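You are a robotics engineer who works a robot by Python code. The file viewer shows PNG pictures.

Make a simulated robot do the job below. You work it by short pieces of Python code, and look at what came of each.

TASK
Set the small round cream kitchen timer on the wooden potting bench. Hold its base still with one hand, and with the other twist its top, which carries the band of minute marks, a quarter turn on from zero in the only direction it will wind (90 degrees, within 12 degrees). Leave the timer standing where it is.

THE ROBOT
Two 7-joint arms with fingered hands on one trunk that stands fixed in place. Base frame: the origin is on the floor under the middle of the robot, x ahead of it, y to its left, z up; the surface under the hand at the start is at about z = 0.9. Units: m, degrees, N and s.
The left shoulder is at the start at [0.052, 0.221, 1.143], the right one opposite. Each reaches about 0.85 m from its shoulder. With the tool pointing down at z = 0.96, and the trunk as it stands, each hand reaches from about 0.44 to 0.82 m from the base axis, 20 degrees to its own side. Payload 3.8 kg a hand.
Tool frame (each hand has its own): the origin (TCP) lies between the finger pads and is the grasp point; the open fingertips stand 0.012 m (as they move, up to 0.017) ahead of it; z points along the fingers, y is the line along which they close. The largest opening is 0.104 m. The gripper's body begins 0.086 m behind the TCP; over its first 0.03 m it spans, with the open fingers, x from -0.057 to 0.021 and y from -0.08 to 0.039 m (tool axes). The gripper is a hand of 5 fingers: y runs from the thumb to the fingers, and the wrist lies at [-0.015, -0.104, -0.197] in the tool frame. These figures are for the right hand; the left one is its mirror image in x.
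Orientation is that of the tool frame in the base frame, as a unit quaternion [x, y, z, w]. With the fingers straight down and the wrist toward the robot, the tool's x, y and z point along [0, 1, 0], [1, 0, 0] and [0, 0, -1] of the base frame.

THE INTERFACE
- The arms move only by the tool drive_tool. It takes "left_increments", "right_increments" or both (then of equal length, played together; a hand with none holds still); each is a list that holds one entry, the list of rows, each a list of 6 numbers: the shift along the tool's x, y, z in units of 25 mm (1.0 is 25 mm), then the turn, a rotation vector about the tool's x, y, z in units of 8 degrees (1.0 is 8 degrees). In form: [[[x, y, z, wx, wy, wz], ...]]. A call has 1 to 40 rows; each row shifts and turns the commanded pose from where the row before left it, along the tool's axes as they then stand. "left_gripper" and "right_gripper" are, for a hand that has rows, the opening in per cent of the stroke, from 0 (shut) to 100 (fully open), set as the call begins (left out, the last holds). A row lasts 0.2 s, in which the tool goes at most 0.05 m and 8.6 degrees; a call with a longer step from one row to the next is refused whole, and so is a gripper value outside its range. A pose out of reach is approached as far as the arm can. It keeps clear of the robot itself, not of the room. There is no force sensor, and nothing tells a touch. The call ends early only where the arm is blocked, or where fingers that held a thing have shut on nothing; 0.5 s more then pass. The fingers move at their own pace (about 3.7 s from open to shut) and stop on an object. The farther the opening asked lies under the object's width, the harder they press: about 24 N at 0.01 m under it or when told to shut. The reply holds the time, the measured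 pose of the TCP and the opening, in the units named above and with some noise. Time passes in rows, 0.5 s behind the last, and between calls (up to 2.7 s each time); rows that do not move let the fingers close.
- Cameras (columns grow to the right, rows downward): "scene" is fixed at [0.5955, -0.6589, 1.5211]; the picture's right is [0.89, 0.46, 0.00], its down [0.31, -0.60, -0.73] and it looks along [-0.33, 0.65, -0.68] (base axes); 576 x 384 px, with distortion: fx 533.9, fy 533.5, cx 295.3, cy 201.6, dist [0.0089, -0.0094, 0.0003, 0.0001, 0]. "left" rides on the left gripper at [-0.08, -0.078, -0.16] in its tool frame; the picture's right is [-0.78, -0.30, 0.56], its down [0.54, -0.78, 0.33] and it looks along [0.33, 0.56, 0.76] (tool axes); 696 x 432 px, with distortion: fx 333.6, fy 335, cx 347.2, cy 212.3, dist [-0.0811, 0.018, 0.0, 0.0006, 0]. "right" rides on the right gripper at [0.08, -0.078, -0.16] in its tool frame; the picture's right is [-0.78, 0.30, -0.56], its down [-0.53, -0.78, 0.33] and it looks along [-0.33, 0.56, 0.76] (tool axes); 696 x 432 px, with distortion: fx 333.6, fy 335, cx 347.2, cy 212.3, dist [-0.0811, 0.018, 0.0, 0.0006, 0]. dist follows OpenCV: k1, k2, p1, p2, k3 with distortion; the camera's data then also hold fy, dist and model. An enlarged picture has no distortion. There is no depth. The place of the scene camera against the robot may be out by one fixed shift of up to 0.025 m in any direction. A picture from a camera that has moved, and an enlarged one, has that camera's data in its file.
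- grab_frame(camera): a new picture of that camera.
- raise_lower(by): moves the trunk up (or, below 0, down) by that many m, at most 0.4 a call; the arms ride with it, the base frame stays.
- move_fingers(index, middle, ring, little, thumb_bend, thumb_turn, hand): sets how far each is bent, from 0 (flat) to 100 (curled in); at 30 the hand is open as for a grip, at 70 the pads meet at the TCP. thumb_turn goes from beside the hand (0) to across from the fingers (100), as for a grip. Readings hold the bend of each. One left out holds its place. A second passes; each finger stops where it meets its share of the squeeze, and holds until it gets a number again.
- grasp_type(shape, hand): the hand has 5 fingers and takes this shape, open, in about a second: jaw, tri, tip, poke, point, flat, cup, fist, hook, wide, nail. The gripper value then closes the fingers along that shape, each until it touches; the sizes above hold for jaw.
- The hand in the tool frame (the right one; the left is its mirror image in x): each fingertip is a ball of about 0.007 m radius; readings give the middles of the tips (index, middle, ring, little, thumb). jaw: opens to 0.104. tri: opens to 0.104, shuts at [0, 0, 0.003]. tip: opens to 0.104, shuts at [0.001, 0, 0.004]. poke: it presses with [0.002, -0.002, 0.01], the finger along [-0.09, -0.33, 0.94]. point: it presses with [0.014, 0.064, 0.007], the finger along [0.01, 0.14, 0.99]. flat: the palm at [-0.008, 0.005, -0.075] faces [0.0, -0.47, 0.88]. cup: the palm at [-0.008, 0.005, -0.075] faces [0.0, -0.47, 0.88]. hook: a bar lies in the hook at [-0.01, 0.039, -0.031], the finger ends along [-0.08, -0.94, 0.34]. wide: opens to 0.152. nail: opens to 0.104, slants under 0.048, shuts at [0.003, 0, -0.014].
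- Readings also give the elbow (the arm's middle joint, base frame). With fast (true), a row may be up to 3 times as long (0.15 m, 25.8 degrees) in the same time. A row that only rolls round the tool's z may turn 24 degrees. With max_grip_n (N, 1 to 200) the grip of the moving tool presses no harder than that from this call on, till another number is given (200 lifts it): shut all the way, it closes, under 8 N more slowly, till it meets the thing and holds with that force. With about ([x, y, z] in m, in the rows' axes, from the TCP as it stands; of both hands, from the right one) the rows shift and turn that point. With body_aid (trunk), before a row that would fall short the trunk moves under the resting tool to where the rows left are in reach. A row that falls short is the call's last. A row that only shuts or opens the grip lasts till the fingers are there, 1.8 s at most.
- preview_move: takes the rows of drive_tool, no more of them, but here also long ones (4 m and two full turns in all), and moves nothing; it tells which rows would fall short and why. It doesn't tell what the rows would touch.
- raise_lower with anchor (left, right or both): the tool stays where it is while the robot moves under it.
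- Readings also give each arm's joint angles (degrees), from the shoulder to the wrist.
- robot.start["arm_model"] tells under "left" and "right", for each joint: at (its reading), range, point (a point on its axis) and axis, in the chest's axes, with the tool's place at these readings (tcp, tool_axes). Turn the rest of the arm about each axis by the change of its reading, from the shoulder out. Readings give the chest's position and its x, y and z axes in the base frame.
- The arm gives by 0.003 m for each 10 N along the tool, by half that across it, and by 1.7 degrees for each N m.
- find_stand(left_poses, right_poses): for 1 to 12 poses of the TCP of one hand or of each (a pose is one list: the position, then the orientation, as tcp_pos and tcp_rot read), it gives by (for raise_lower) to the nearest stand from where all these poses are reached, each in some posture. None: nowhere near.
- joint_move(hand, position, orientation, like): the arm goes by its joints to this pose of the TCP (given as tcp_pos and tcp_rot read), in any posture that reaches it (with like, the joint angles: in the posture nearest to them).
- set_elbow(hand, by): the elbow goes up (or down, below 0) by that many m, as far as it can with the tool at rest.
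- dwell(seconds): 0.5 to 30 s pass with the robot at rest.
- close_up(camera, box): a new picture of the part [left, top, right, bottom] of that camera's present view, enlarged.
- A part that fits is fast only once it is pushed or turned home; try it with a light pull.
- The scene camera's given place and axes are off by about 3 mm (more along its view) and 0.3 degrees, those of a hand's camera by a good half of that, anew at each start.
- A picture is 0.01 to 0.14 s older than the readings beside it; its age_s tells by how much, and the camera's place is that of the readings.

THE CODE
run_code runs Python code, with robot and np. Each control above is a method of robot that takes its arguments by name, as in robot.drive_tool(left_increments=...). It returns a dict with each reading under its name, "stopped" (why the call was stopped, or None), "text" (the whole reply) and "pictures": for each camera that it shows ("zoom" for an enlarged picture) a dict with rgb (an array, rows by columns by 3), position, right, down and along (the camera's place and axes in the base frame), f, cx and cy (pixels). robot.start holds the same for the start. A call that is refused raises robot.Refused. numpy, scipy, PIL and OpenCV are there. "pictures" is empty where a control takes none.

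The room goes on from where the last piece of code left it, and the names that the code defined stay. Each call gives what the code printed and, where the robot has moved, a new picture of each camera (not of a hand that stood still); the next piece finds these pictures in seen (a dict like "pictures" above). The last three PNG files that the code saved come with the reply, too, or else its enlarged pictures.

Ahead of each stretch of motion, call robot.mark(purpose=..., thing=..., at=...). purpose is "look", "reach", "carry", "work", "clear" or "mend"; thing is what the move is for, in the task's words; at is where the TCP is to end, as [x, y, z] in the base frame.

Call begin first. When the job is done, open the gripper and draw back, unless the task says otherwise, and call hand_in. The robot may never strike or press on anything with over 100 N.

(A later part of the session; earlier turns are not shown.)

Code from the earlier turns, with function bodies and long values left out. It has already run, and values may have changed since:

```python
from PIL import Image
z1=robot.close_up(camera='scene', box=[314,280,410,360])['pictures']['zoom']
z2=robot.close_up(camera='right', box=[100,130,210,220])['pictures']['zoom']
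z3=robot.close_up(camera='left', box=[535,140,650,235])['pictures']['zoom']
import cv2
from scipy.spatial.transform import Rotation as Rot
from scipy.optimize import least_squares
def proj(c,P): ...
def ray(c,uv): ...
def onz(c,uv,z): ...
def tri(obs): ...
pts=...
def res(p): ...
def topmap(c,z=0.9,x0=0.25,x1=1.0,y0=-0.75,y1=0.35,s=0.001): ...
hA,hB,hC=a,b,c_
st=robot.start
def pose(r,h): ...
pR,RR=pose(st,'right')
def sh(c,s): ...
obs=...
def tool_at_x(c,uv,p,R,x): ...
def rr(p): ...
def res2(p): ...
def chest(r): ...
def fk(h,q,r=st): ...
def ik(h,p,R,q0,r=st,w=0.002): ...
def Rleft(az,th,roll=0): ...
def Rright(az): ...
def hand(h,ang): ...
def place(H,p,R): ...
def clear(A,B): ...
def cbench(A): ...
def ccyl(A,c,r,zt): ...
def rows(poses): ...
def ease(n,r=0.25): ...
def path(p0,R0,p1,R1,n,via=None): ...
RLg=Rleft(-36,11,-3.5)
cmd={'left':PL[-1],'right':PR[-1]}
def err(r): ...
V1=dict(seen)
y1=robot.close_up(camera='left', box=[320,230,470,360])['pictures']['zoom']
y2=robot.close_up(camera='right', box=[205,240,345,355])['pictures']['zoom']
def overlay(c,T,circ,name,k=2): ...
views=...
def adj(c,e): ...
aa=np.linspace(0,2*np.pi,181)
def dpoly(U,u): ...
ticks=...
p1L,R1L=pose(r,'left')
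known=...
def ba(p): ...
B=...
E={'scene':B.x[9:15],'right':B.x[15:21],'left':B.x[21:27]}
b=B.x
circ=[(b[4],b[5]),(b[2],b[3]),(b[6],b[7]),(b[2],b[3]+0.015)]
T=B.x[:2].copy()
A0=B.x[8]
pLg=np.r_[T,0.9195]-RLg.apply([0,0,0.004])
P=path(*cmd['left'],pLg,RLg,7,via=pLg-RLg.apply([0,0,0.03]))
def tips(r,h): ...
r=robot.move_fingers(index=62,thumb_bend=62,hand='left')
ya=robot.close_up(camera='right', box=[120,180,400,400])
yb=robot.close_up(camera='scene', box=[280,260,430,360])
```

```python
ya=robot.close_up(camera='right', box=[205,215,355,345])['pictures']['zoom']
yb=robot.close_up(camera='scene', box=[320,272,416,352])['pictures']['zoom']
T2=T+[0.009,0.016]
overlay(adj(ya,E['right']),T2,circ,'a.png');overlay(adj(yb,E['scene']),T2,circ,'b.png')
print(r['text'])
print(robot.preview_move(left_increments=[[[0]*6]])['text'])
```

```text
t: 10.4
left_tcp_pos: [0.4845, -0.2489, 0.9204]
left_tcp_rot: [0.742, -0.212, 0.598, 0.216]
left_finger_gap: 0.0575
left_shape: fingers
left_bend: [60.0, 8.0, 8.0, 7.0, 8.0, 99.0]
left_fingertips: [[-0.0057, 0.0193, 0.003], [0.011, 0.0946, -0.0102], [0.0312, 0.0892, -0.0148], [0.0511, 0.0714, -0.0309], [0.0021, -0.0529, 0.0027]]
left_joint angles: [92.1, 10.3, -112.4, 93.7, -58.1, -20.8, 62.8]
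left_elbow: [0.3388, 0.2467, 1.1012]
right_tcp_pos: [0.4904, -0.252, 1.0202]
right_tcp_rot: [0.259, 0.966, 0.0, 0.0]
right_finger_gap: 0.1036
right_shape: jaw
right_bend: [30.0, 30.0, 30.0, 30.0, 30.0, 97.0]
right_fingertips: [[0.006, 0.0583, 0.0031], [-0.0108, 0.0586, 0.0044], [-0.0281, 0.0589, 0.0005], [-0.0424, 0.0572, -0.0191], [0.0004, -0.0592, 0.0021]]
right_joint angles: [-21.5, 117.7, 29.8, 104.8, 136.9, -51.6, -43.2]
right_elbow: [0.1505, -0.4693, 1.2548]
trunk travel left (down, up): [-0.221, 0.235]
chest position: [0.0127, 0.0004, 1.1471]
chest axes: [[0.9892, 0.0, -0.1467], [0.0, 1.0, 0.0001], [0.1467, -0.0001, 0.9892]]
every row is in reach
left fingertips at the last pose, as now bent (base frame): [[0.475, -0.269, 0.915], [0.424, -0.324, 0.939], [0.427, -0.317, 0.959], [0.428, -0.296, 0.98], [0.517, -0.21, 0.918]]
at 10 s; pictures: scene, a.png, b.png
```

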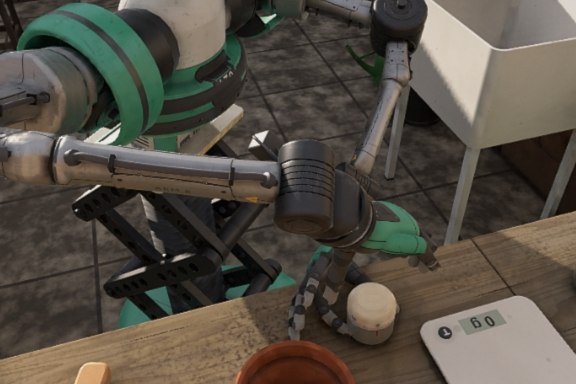

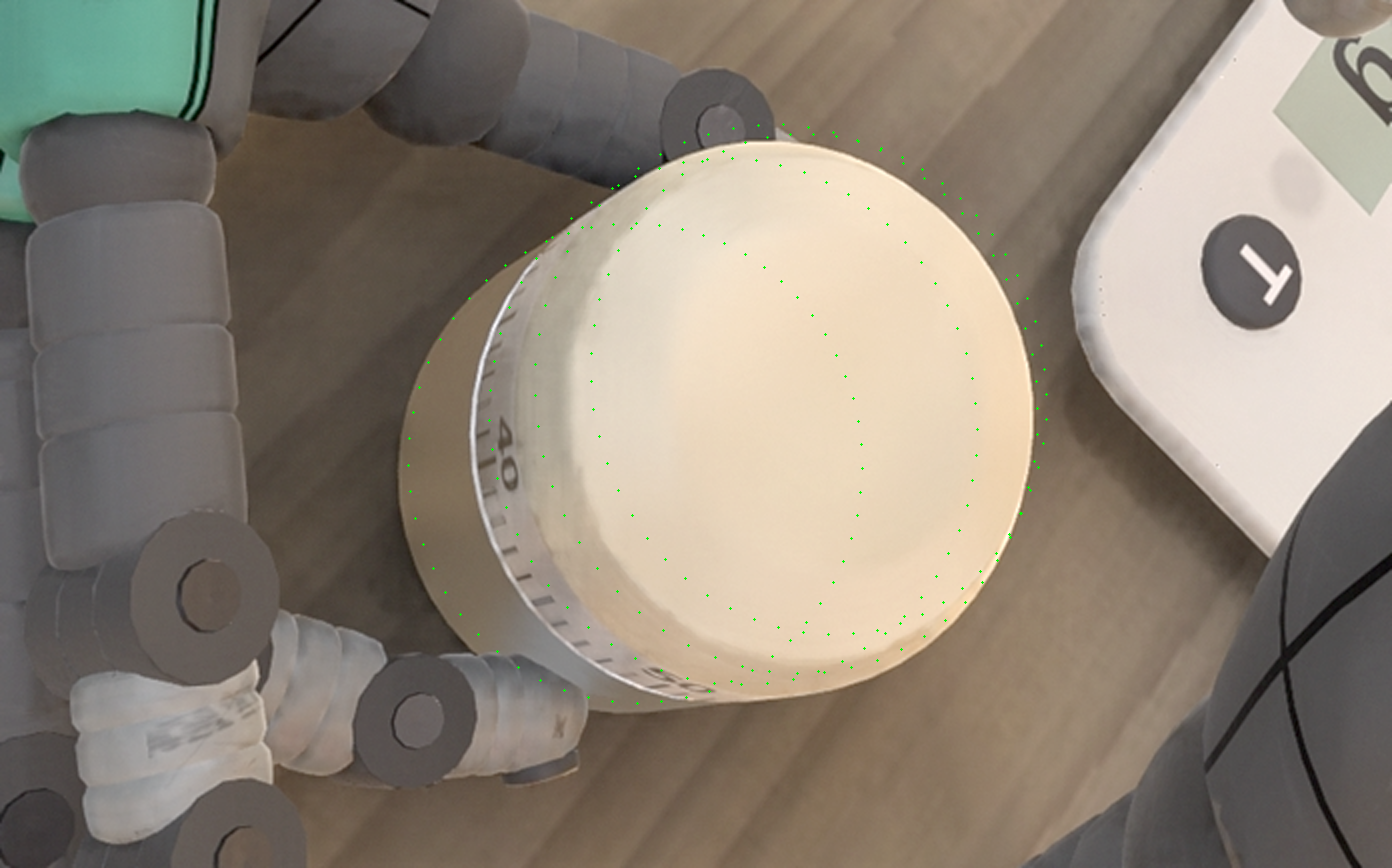

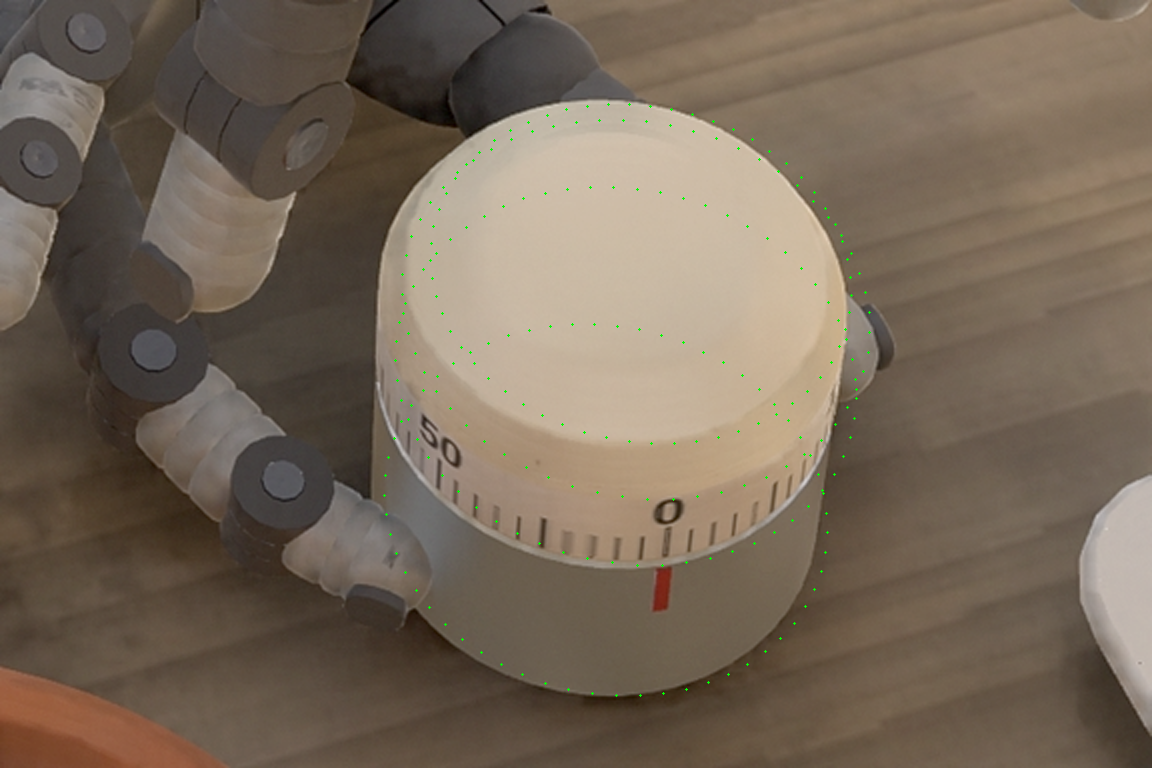

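```python
def fit_timer(vs,tk,x0):
    _,_,rs,zs,rb,zb,rt,zt,_=B.x[:9]
    cs=[adj(c,E[n]) for n,c,_ in vs]
    def W(p,L): return np.r_[p[:2],0.9+p[2]]+Rot.from_rotvec(np.radians([p[3],p[4],0])).apply(L)
    def e(p):
        o=[]
        for (n,_,D),c in zip(vs,cs):
            for k,rr_,z in(('seam',rs,zs),('bot',rb,zb),('top',rt,zt)):
                U=proj(c,W(p,np.c_[rr_*np.cos(aa),rr_*np.sin(aa),z-0.9+0*aa]))
                o+=[dpoly(U,(np.array(u)-.5)/2)/(3 if k=='top' else 1) for u in D.get(k,[])]
        for i,m,u in tk:
            a=np.radians(p[5]+6*m);o+=list(proj(cs[i],W(p,[rs*np.cos(a),rs*np.sin(a),zs-.9]))[0]-(np.array(u)-.5)/2)
        return np.array(o)
    s=least_squares(e,x0,x_scale=[.001,.001,.001,1,1,1]);print(np.round(s.x,4).tolist(),np.std(s.fun));return s.x
F=fit_timer([('right',ya,{'seam':[(537,260),(497,320),(474,410),(481,510),(515,590),(575,655),(640,688),(690,698)],'bot':[(480,287),(425,360),(399,460),(415,565),(470,648),(620,713)],'top':[(600,270),(572,390),(595,510),(670,610),(790,664),(900,640)]}),
('scene',yb,{'seam':[(378,395),(400,455),(450,508),(520,548),(600,567),(670,563),(740,538),(795,493),(825,445)],'bot':[(430,622),(500,673),(600,695),(700,682),(765,642),(803,585)],'top':[(407,270),(440,360),(520,422),(630,442),(730,420),(800,365),(828,290)]})],
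[(0,40,(476,465)),(1,0,(666,561)),(1,50,(439,494)),(1,55,(543,552)),(1,5,(771,513))],[*T2,0,0,0,A0])
print(F[:2]-T)
```

```text
[0.4953, -0.2382, 0.0014, 1.3578, -1.7042, -54.1047] 0.9126383679555848
[0.00789079 0.01476832]
at 10 s; pictures: none, as the robot has not moved
```

```python
dR=Rot.from_rotvec(np.radians([-F[3],-F[4],0]))
p0,R0=cmd['left']
p1=np.r_[T,0.9]+dR.apply(p0-np.r_[F[:2],0.9+F[2]]);R1=dR*R0
robot.mark(purpose='mend',thing='base of the kitchen timer',at=p1.tolist())
P=path(p0,R0,p1,R1,6,via=(p0+p1)/2+[0,0,0.002])
r=robot.drive_tool(left_increments=[rows(P)]);cmd['left']=P[-1]
print(r['stopped'],r['left_bend'],r['left_fingertips'],r['left_finger_gap']);err(r);tips(r,'left')
robot.mark(purpose='reach',thing='top of the kitchen timer',at=[*T,0.951])
r=robot.grasp_type(shape='tri',hand='right')
print(r['text']);err(r);tips(r,'left')
ya=robot.close_up(camera='right', box=[200,235,350,365])['pictures']['zoom']
yb=robot.close_up(camera='scene', box=[314,280,410,360])['pictures']['zoom']
overlay(adj(ya,E['right']),T,circ,'a.png');overlay(adj(yb,E['scene']),T,circ,'b.png')
```

```text
None [60.0, 8.0, 8.0, 7.0, 8.0, 99.0] [[-0.0057, 0.0193, 0.003], [0.011, 0.0946, -0.0102], [0.0312, 0.0892, -0.0148], [0.0511, 0.0714, -0.0309], [0.0021, -0.0529, 0.0027]] 0.0575
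left err mm [ 0.1 -0.9  1.3] deg [ 0.2   0.03 -0.09]
right err mm [ 1.4 -0.4  0.2] deg [ 0.    0.   -0.02]
left tips r,az,z [[0.0364, -124.0714, 0.9164], [0.1099, -129.8998, 0.9425], [0.1026, -130.4363, 0.9626], [0.0849, -139.5228, 0.9836], [0.0363, 51.3016, 0.9173]]
t: 12.9
left_tcp_pos: [0.4769, -0.266, 0.9207]
left_tcp_rot: [0.747, -0.207, 0.589, 0.226]
left_finger_gap: 0.0575
left_shape: fingers
left_bend: [60.0, 8.0, 8.0, 7.0, 8.0, 99.0]
left_fingertips: [[-0.0057, 0.0193, 0.003], [0.011, 0.0946, -0.0102], [0.0312, 0.0892, -0.0148], [0.0511, 0.0714, -0.0309], [0.0021, -0.0529, 0.0027]]
left_joint angles: [90.5, 8.1, -111.1, 92.0, -57.7, -20.5, 63.3]
left_elbow: [0.341, 0.2333, 1.0907]
right_tcp_pos: [0.4903, -0.2521, 1.0202]
right_tcp_rot: [0.259, 0.966, 0.0, 0.0]
right_finger_gap: 0.1022
right_shape: tri
right_bend: [31.0, 30.0, 93.0, 93.0, 30.0, 97.0]
right_fingertips: [[0.0093, 0.0585, 0.003], [-0.0089, 0.0586, 0.0036], [-0.0245, -0.0069, -0.052], [-0.0369, -0.0095, -0.0573], [0.0004, -0.0592, 0.0021]]
right_joint angles: [-21.5, 117.7, 29.8, 104.8, 136.9, -51.6, -43.2]
right_elbow: [0.1471, -0.473, 1.2572]
trunk travel left (down, up): [-0.221, 0.235]
chest position: [0.0127, 0.0004, 1.1471]
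chest axes: [[0.9892, 0.0, -0.1467], [0.0, 1.0, 0.0002], [0.1467, -0.0002, 0.9892]]
left err mm [ 0.  -1.   1.2] deg [ 0.2   0.03 -0.09]
right err mm [ 1.3 -0.6  0.2] deg [ 0.    0.   -0.02]
left tips r,az,z [[0.0365, -124.1134, 0.9163], [0.11, -129.9063, 0.9424], [0.1028, -130.4426, 0.9625], [0.0851, -139.5153, 0.9835], [0.0362, 51.3262, 0.9172]]
at 13 s; pictures: scene, left, a.png, b.png
```

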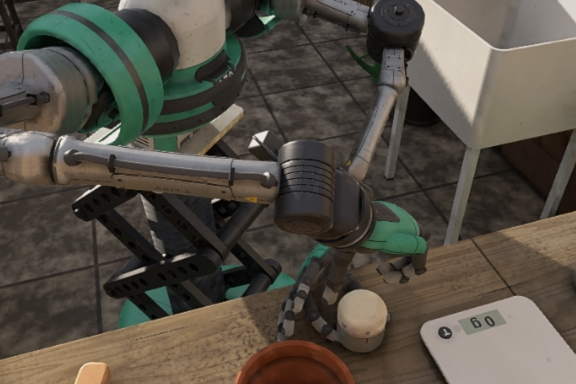

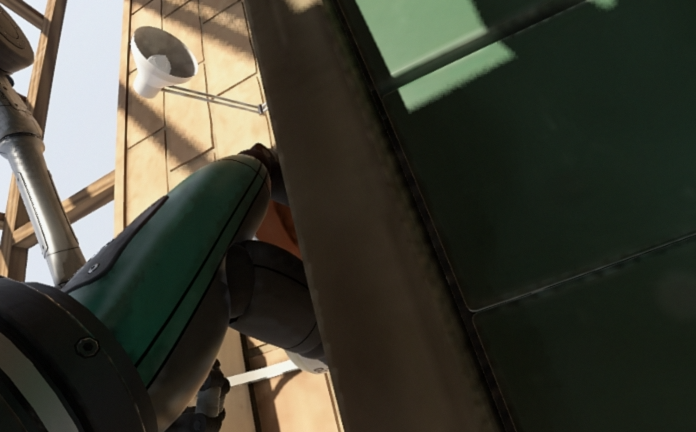

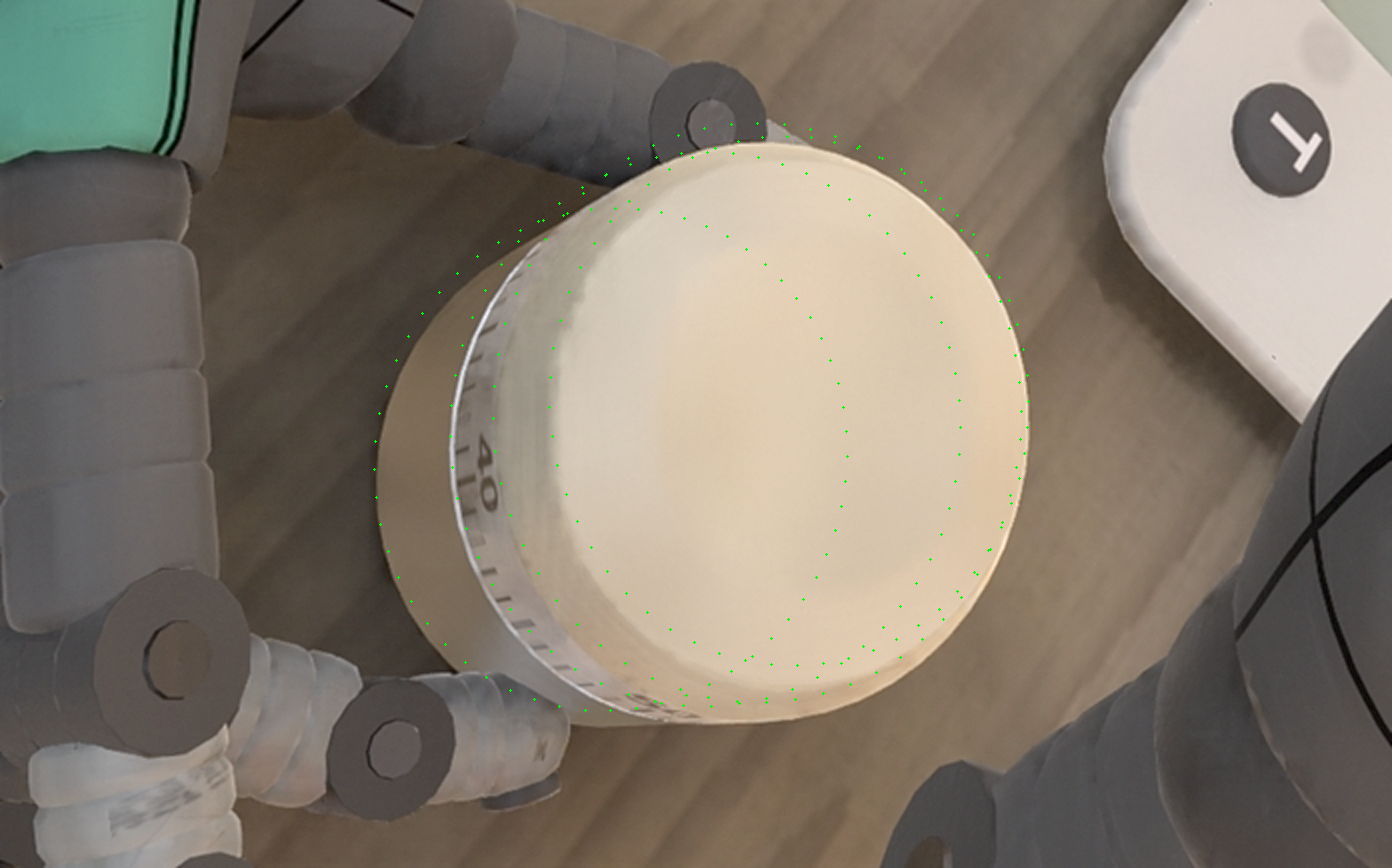

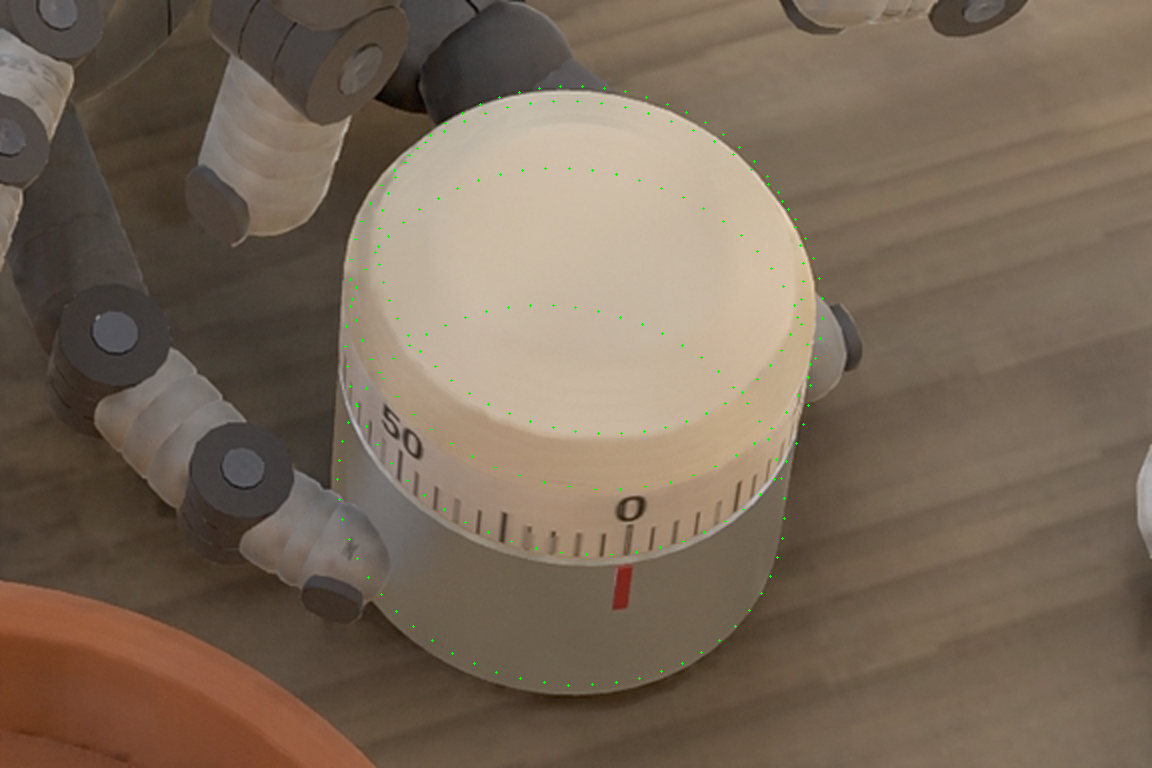

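```python
F=fit_timer([('right',ya,{'seam':[(537,244),(495,297),(464,365),(451,440),(460,530),(495,610),(550,675),(620,713)],'bot':[(480,278),(415,350),(378,460),(388,570),(440,660),(600,727)],'top':[(600,260),(560,380),(575,520),(660,640),(780,688),(900,660)]}),
('scene',yb,{'seam':[(342,390),(362,450),(412,505),(480,544),(560,562),(630,561),(700,536),(760,494),(793,440)],'bot':[(390,620),(470,675),(570,695),(670,680),(735,640),(770,585)],'top':[(372,270),(405,355),(490,420),(590,438),(690,420),(765,365),(796,290)]})],
[(0,40,(454,486)),(1,0,(627,558)),(1,50,(400,486)),(1,55,(503,548)),(1,5,(736,513))],[*T,0,0,0,A0])
T0=T.copy();T=F[:2]+Rot.from_rotvec(np.radians([F[3],F[4],0])).apply([0,0,0.044])[:2];print(T,T-T0)
pl,Rl=pose(r,'left');A=place(hand('left',dict(i=22,t=4,m=-22,r=-20,l=-12)),pl,Rl)
Ht=hand('right',dict(i=13,t=12.5,m=14,r=70,l=70));Hto=hand('right',dict(i=5,t=5,m=5,r=70,l=70))
print([(az,round(clear(A,place(Ht,np.r_[T,0.948],Rright(az))),4),round(clear(A,place(Hto,np.r_[T,0.948],Rright(az))),4)) for az in(60,45,30,15,0,-15,-30,-40)])
pRg=np.r_[T,0.948]
robot.mark(purpose='reach',thing='top of the kitchen timer',at=pRg.tolist())
P=path(*cmd['right'],pRg-[0.0007,-0.0003,0.0002],Rright(60),8)
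r=robot.drive_tool(right_increments=[rows(P)],right_gripper=76);cmd['right']=P[-1]
print(r['text']);err(r);tips(r,'right');print(pose(r,'right')[0]-pRg)
```

```text
[0.4878, -0.2555, 0.0009, -0.2882, -0.9219, -54.4011] 1.0171836092760749
[ 0.48713467 -0.25527713] [-0.0002284  -0.00232806]
[(60, np.float64(0.0063), np.float64(0.0124)), (45, np.float64(0.0047), np.float64(0.0087)), (30, np.float64(0.0036), np.float64(0.005)), (15, np.float64(0.0042), np.float64(0.0023)), (0, np.float64(0.0079), np.float64(0.0028)), (-15, np.float64(0.0072), np.float64(0.0056)), (-30, np.float64(0.0044), np.float64(0.0044)), (-40, np.float64(0.0015), np.float64(0.0015))]
t: 15.2
left_tcp_pos: [0.4773, -0.2663, 0.9206]
left_tcp_rot: [0.748, -0.206, 0.59, 0.226]
left_finger_gap: 0.0575
left_shape: fingers
left_bend: [60.0, 8.0, 8.0, 7.0, 8.0, 99.0]
left_fingertips: [[-0.0057, 0.0193, 0.003], [0.011, 0.0946, -0.0102], [0.0312, 0.0892, -0.0148], [0.0511, 0.0714, -0.0309], [0.0021, -0.0529, 0.0027]]
left_joint angles: [90.1, 8.0, -111.0, 91.6, -58.3, -20.3, 63.6]
left_elbow: [0.3428, 0.2346, 1.0894]
right_tcp_pos: [0.4864, -0.2523, 0.9478]
right_tcp_rot: [0.259, 0.966, 0.0, 0.0]
right_finger_gap: 0.0799
right_shape: tri
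right_bend: [39.0, 40.0, 95.0, 96.0, 39.0, 99.0]
right_fingertips: [[0.0087, 0.0472, 0.0042], [-0.0086, 0.0462, 0.005], [-0.0248, -0.0062, -0.0544], [-0.0359, -0.0078, -0.0616], [0.0, -0.0484, 0.0024]]
right_joint angles: [-28.7, 116.2, 26.6, 107.4, 134.1, -42.4, -46.9]
right_elbow: [0.1574, -0.4781, 1.242]
right joints allow a turn about the tool's z of: [40.0, -150.0]
trunk travel left (down, up): [-0.221, 0.235]
chest position: [0.0125, -0.0001, 1.149]
chest axes: [[0.9894, 0.0, -0.1452], [0.0, 1.0, 0.0002], [0.1452, -0.0002, 0.9894]]
left err mm [ 0.4 -1.3  1.1] deg [0.13 0.04 0.05]
right err mm [-0.   2.7  0. ] deg [ 0.    0.   -0.02]
right tips r,az,z [[0.0506, 72.3401, 0.9436], [0.0488, 52.3645, 0.9428], [0.023, -39.9972, 1.0022], [0.0342, -39.4152, 1.0094], [0.0462, -122.6525, 0.9454]]
[-0.00073467  0.00297713 -0.0002    ]
at 15 s; pictures: scene, right
```

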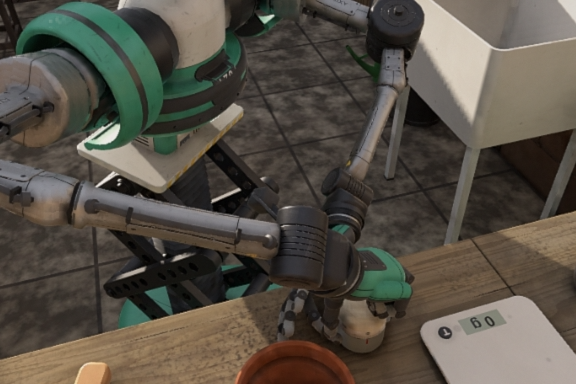

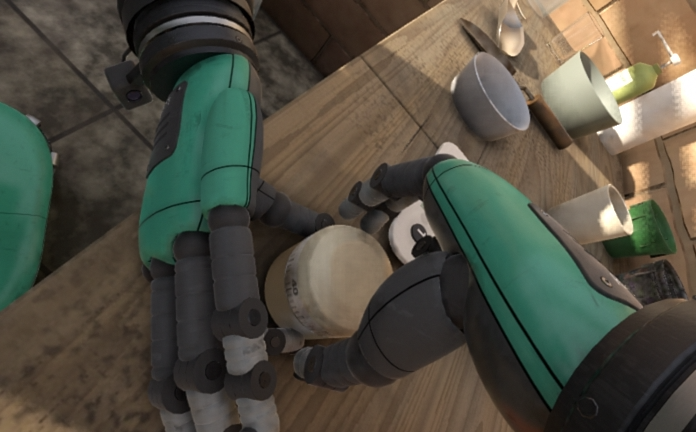

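```python
for az in(30,0,-30,-40):
    Y=place(Ht,np.r_[T,0.948],Rright(az));D=np.linalg.norm(A[:,None,:3]-Y[None,:,:3],axis=2)-A[:,None,3]-Y[None,:,3]
    i,j=np.unravel_index(D.argmin(),D.shape);print(az,i,j,len(A),np.round(A[i],3),np.round(Y[j],3))
ya=robot.close_up(camera='right', box=[220,190,440,400])['pictures']['zoom']
overlay(adj(ya,E['right']),T,[(a,b+0.001) for a,b in circ],'a.png')
print(ya['position'],r['pictures']['right']['position'] if 'right' in r['pictures'] else None, seen['right']['position'])
print(robot.preview_move(right_increments=[[[0]*6]])['text'])
im=seen['right']['rgb'].copy();c=adj(seen['right'],E['right'])
for s in A:
    u=proj(c,s[:3])[0];d=(s[:3]-c['position'])@c['along']
    if abs(u).max()<2000:cv2.circle(im,tuple(np.round(u).astype(int).tolist()),int(333*s[3]/d),(255,255,0),1)
Image.fromarray(im).save('b.png')
```

```text
30 9 89 129 [ 0.445 -0.276  0.921  0.009] [ 0.454 -0.274  0.94   0.008]
0 5 89 129 [ 0.433 -0.268  0.923  0.01 ] [ 0.449 -0.255  0.94   0.008]
-30 63 70 129 [ 0.423 -0.282  0.977  0.009] [ 0.442 -0.279  0.97   0.007]
-40 61 69 129 [ 0.422 -0.273  0.978  0.01 ] [ 0.44  -0.272  0.973  0.008]
[ 0.3785 -0.2795  1.1079] None [ 0.3785 -0.2795  1.1079]
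every row is in reach
right fingertips at the last pose, as now bent (base frame): [[0.503, -0.209, 0.944], [0.518, -0.219, 0.944], [0.505, -0.273, 1.003], [0.514, -0.279, 1.01], [0.463, -0.296, 0.945]]
at 15 s; pictures: scene, a.png, b.png
```

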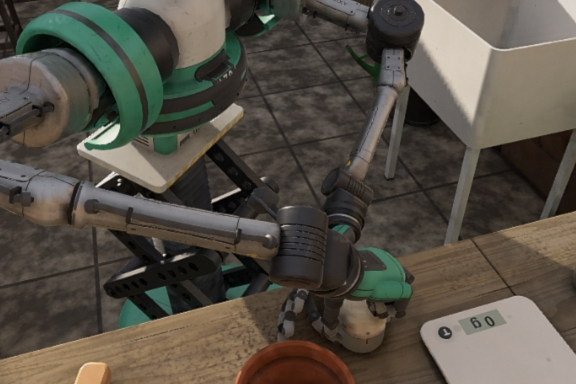

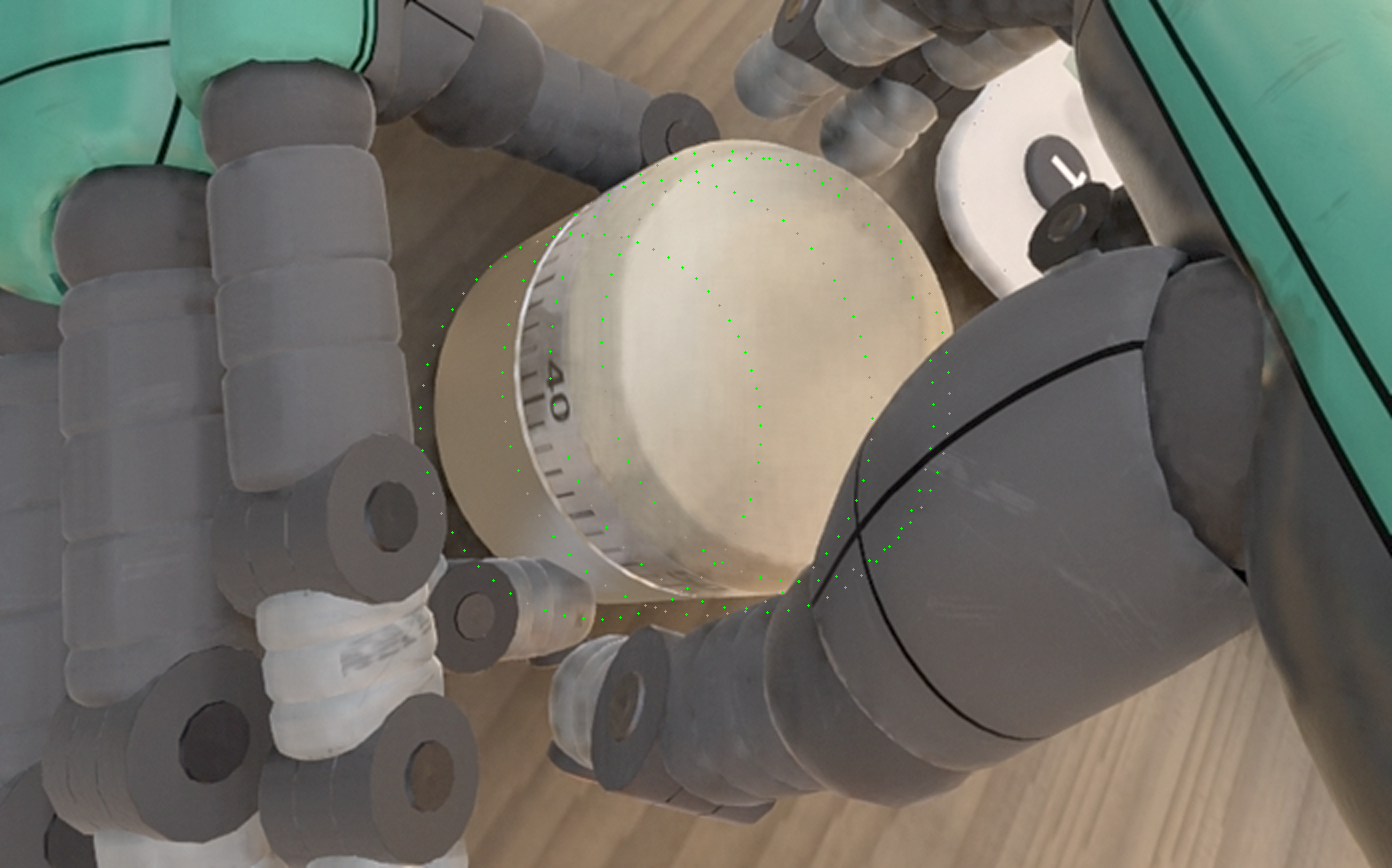

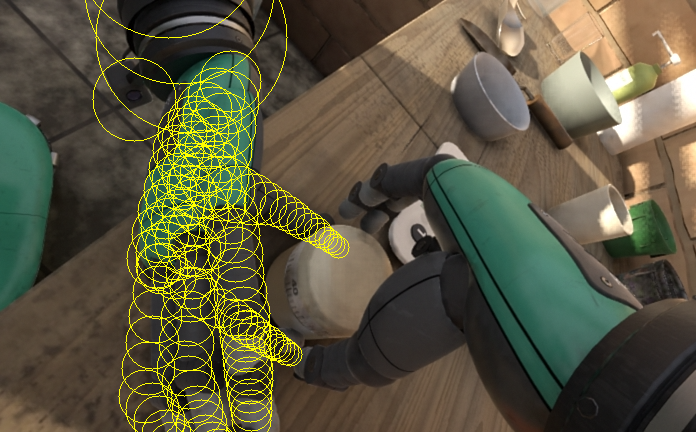

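```python
p0,R0=cmd['right']
P=path(p0,R0,p0+[0.001,-0.0003,0],R0,2);P+=[P[-1]]*5
r=robot.drive_tool(right_increments=[rows(P)],right_gripper=45);cmd['right']=P[-1]
print(r['text']);err(r);tips(r,'right');tips(r,'left')
ya=robot.close_up(camera='right', box=[220,190,440,400])['pictures']['zoom']
yb=robot.close_up(camera='scene', box=[314,280,410,360])['pictures']['zoom']
overlay(adj(ya,E['right']),T,circ,'a.png');overlay(adj(yb,E['scene']),T,circ,'b.png')
G0=(ya,yb,r)
```

```text
t: 17.8
left_tcp_pos: [0.4772, -0.2663, 0.9208]
left_tcp_rot: [0.747, -0.207, 0.589, 0.226]
left_finger_gap: 0.0577
left_shape: fingers
left_bend: [61.0, 8.0, 8.0, 7.0, 8.0, 99.0]
left_fingertips: [[-0.0057, 0.0193, 0.003], [0.011, 0.0946, -0.0102], [0.0312, 0.0892, -0.0148], [0.0511, 0.0714, -0.0309], [0.0021, -0.0529, 0.0027]]
left_joint angles: [90.1, 8.0, -111.0, 91.6, -58.3, -20.3, 63.6]
left_elbow: [0.3428, 0.2346, 1.0894]
right_tcp_pos: [0.4866, -0.2542, 0.9469]
right_tcp_rot: [0.259, 0.966, 0.0, 0.001]
right_finger_gap: 0.053
right_shape: tri
right_bend: [49.0, 49.0, 100.0, 100.0, 51.0, 100.0]
right_fingertips: [[0.0093, 0.0351, 0.004], [-0.009, 0.0354, 0.0041], [-0.0255, -0.0042, -0.0656], [-0.0369, -0.0051, -0.071], [0.0, -0.0349, 0.0035]]
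right_joint angles: [-28.9, 116.2, 26.8, 107.0, 134.3, -42.6, -47.2]
right_elbow: [0.1574, -0.4781, 1.242]
right joints allow a turn about the tool's z of: [40.0, -150.0]
trunk travel left (down, up): [-0.221, 0.235]
chest position: [0.0126, -0.0001, 1.149]
chest axes: [[0.9894, 0.0, -0.1453], [0.0, 1.0, 0.0002], [0.1453, -0.0002, 0.9894]]
left err mm [ 0.3 -1.3  1.3] deg [ 0.2   0.03 -0.09]
right err mm [-0.8  1.1 -0.9] deg [-0.03 -0.11 -0.02]
right tips r,az,z [[0.0372, 76.0384, 0.9429], [0.0369, 47.4668, 0.9428], [0.0246, -38.3487, 1.0125], [0.036, -37.1452, 1.018], [0.0342, -121.6827, 0.9434]]
left tips r,az,z [[0.0345, -125.2747, 0.9164], [0.1081, -130.381, 0.9425], [0.1009, -130.9614, 0.9626], [0.0834, -140.3396, 0.9836], [0.0381, 52.612, 0.9173]]
at 18 s; pictures: scene, right, a.png, b.png
```

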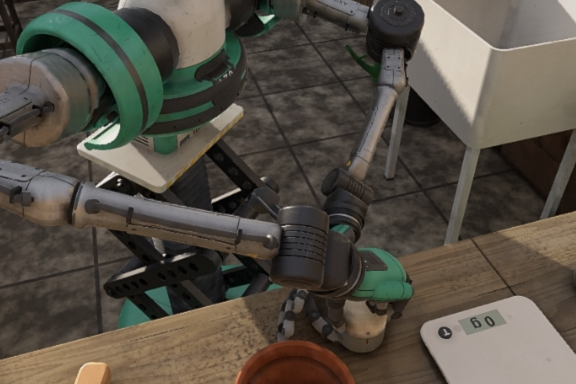

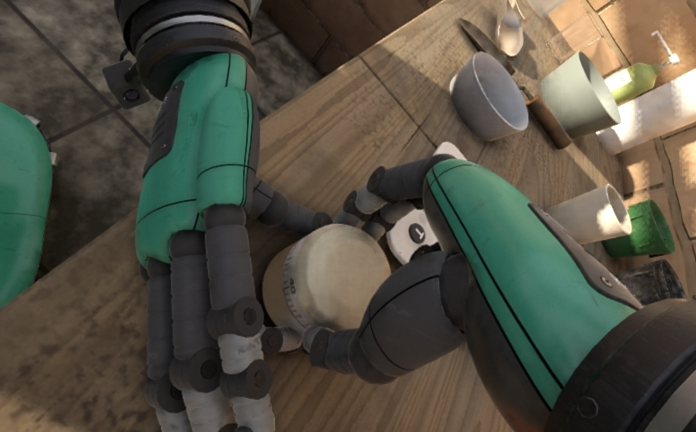

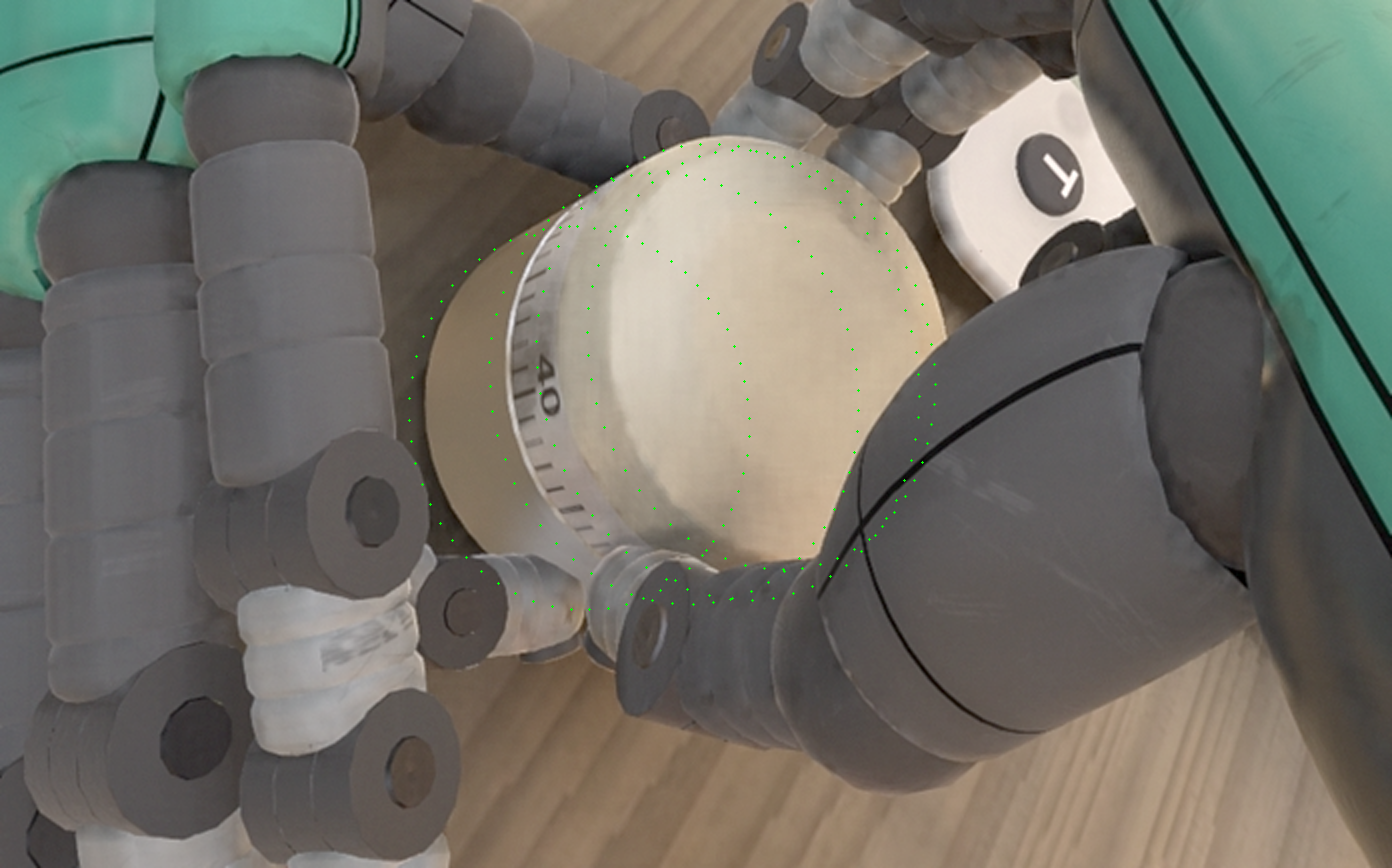

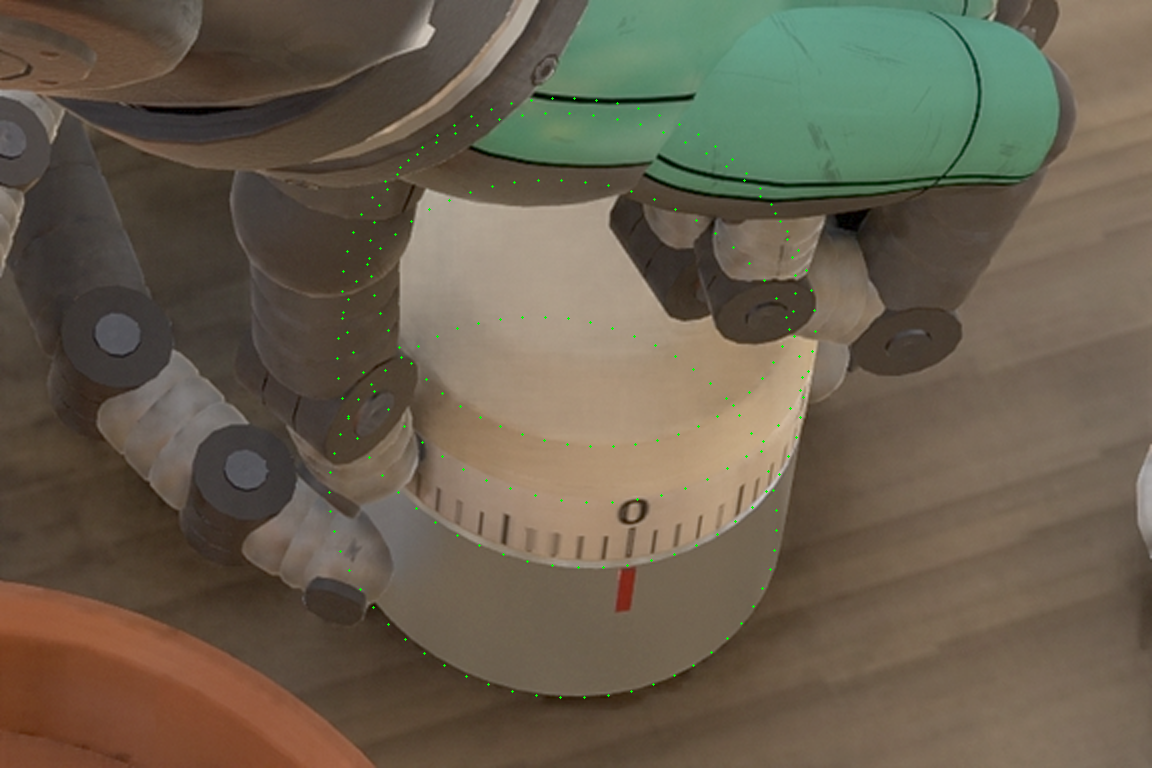

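```python
C=np.array([0.4882,-0.2553,0.948])
def twist(p0,R0,deg,n):
    out=[]
    for s in ease(n):
        d=Rot.from_euler('z',-deg*s,degrees=True);out.append((C+d.apply(p0-C),d*R0))
    return out
P=twist(*cmd['right'],24,6)
robot.mark(purpose='work',thing='top of the kitchen timer',at=P[-1][0].tolist())
r=robot.drive_tool(right_increments=[rows(P)]);cmd['right']=P[-1]
print(r['text']);err(r)
ya=robot.close_up(camera='right', box=[220,190,440,400])['pictures']['zoom']
yb=robot.close_up(camera='scene', box=[314,280,410,360])['pictures']['zoom']
overlay(adj(ya,E['right']),T,circ,'a.png');overlay(adj(yb,E['scene']),T,circ,'b.png')
```

```text
t: 19.4
left_tcp_pos: [0.4778, -0.2656, 0.9206]
left_tcp_rot: [0.747, -0.207, 0.589, 0.226]
left_finger_gap: 0.0577
left_shape: fingers
left_bend: [61.0, 8.0, 8.0, 7.0, 7.0, 100.0]
left_fingertips: [[-0.0057, 0.0193, 0.003], [0.011, 0.0946, -0.0102], [0.0312, 0.0892, -0.0148], [0.0511, 0.0714, -0.0309], [0.0021, -0.0529, 0.0027]]
left_joint angles: [90.2, 8.1, -110.9, 91.6, -58.3, -20.2, 63.6]
left_elbow: [0.3428, 0.2346, 1.0894]
right_tcp_pos: [0.4888, -0.2545, 0.9483]
right_tcp_rot: [0.453, 0.892, 0.001, 0.001]
right_finger_gap: 0.0527
right_shape: tri
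right_bend: [49.0, 49.0, 100.0, 100.0, 51.0, 100.0]
right_fingertips: [[0.0091, 0.0344, 0.0042], [-0.009, 0.0354, 0.0041], [-0.0255, -0.0042, -0.0656], [-0.0369, -0.0051, -0.071], [0.0, -0.0349, 0.0035]]
right_joint angles: [-14.3, 125.9, 8.9, 116.9, 122.2, -24.4, -11.4]
right_elbow: [0.1467, -0.4555, 1.2941]
right joints allow a turn about the tool's z of: [10.0, -170.0]
trunk travel left (down, up): [-0.221, 0.235]
chest position: [0.0127, -0.0, 1.1488]
chest axes: [[0.9893, 0.0, -0.1456], [0.0, 1.0, 0.0001], [0.1456, -0.0001, 0.9893]]
left err mm [ 0.9 -0.6  1.1] deg [ 0.2   0.03 -0.09]
right err mm [1.3 0.5 0.5] deg [ 0.05 -0.15  0.15]
at 19 s; pictures: scene, right, a.png, b.png
```

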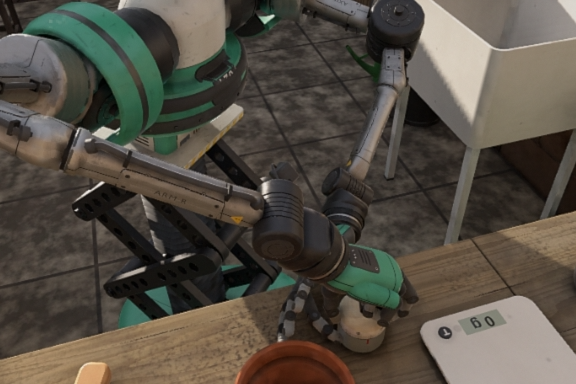

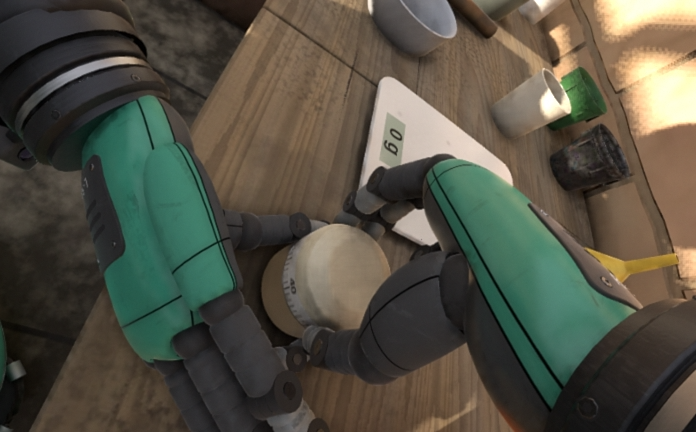

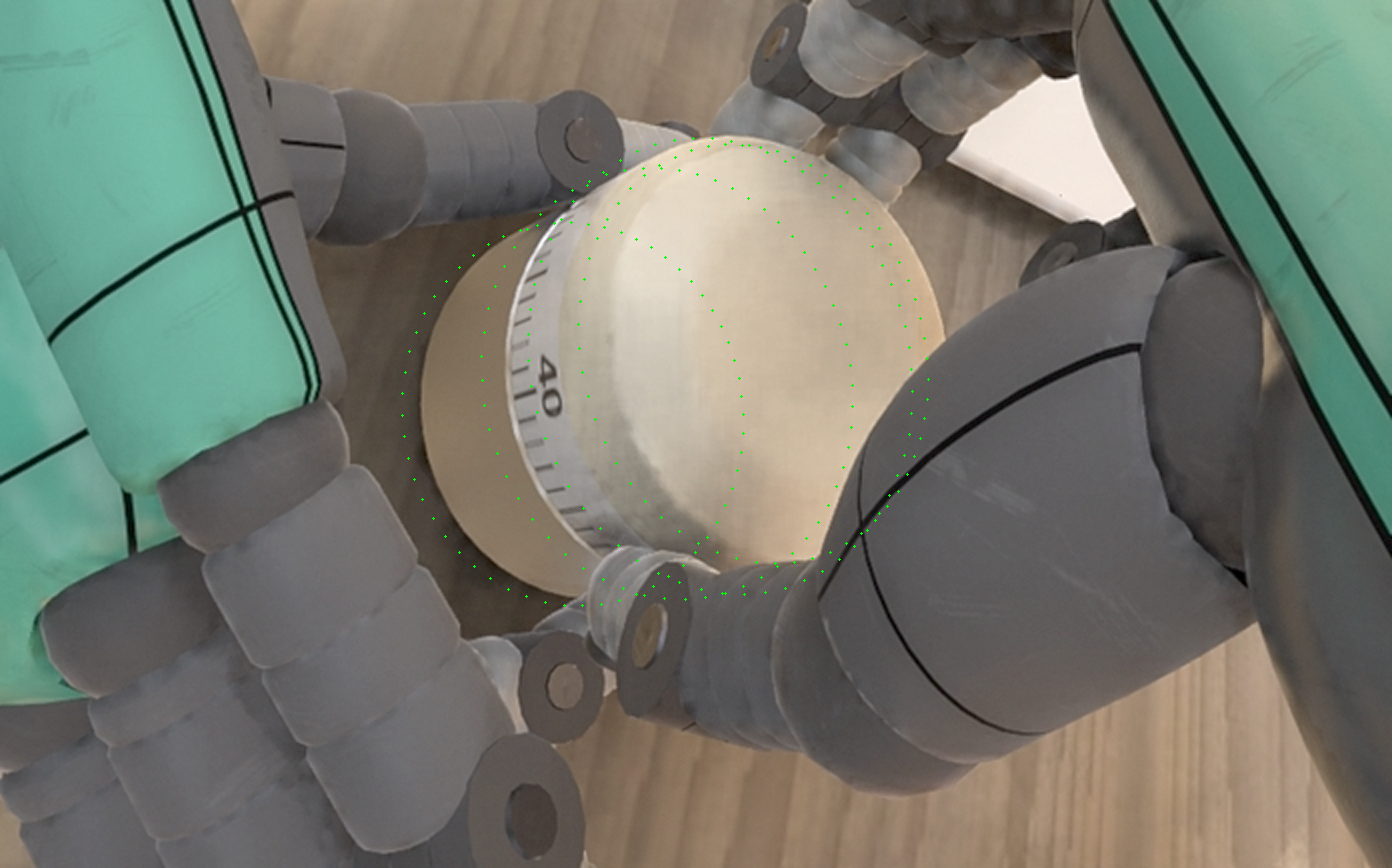

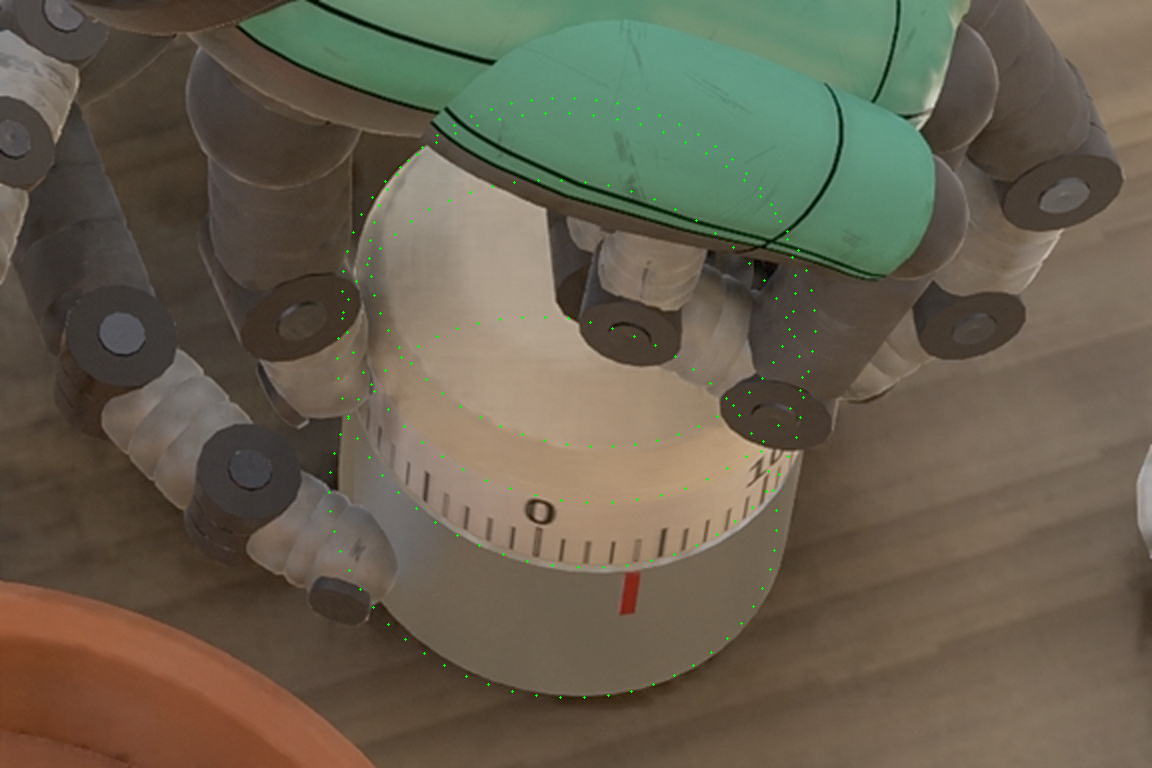

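```python
p0,R0=cmd['right'];off=np.array([-0.002,0,0])
c0=p0+R0.apply(off);c1=np.array([0.4882,-0.2552,0.9476])
P=[]
for s in ease(14):
    Rs=Rot.from_euler('z',-67.5*s,degrees=True)*R0
    P.append((c0+(c1-c0)*min(1,2*s)-Rs.apply(off),Rs))
pv=robot.preview_move(right_increments=[rows(P)])['text'];print(pv)
assert pv.startswith('every row')
robot.mark(purpose='work',thing='top of the kitchen timer',at=P[-1][0].tolist())
r=robot.drive_tool(right_increments=[rows(P)]);cmd['right']=P[-1]
print(r['text']);err(r)
ya=robot.close_up(camera='right', box=[220,190,440,400])['pictures']['zoom']
yb=robot.close_up(camera='scene', box=[314,280,410,360])['pictures']['zoom']
overlay(adj(ya,E['right']),T,circ,'a.png');overlay(adj(yb,E['scene']),T,circ,'b.png')
```

```text
every row is in reach
right fingertips at the last pose, as now bent (base frame): [[0.524, -0.263, 0.944], [0.515, -0.279, 0.944], [0.473, -0.272, 1.013], [0.466, -0.282, 1.019], [0.46, -0.234, 0.945]]
t: 22.4
left_tcp_pos: [0.4778, -0.2655, 0.9208]
left_tcp_rot: [0.747, -0.207, 0.589, 0.226]
left_finger_gap: 0.0575
left_shape: fingers
left_bend: [62.0, 8.0, 8.0, 7.0, 6.0, 100.0]
left_fingertips: [[-0.007, 0.0176, 0.0041], [0.011, 0.0946, -0.0102], [0.0312, 0.0892, -0.0148], [0.0511, 0.0714, -0.0309], [0.0019, -0.0553, 0.0025]]
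left_joint angles: [90.2, 8.1, -110.9, 91.7, -58.3, -20.2, 63.6]
left_elbow: [0.3428, 0.2346, 1.0894]
right_tcp_pos: [0.4902, -0.2523, 0.9491]
right_tcp_rot: [0.873, 0.488, 0.002, -0.002]
right_finger_gap: 0.0533
right_shape: tri
right_bend: [49.0, 49.0, 100.0, 100.0, 51.0, 100.0]
right_fingertips: [[0.0091, 0.0344, 0.0042], [-0.0081, 0.0345, 0.0035], [-0.0255, -0.0042, -0.0656], [-0.0369, -0.0051, -0.071], [-0.0002, -0.0364, 0.0031]]
right_joint angles: [-26.5, 133.3, 28.6, 124.9, 70.7, -62.8, 105.0]
right_elbow: [0.1959, -0.4261, 1.2999]
right joints allow a turn about the tool's z of: [90.0, -240.0]
trunk travel left (down, up): [-0.221, 0.235]
chest position: [0.0128, 0.0001, 1.1485]
chest axes: [[0.9893, 0.0, -0.146], [0.0, 1.0, 0.0], [0.146, 0.0, 0.9893]]
left err mm [ 0.9 -0.5  1.3] deg [ 0.2   0.03 -0.09]
right err mm [1.  1.2 1.5] deg [ 0.31 -0.09 -0.09]
at 22 s; pictures: scene, right, a.png, b.png
```

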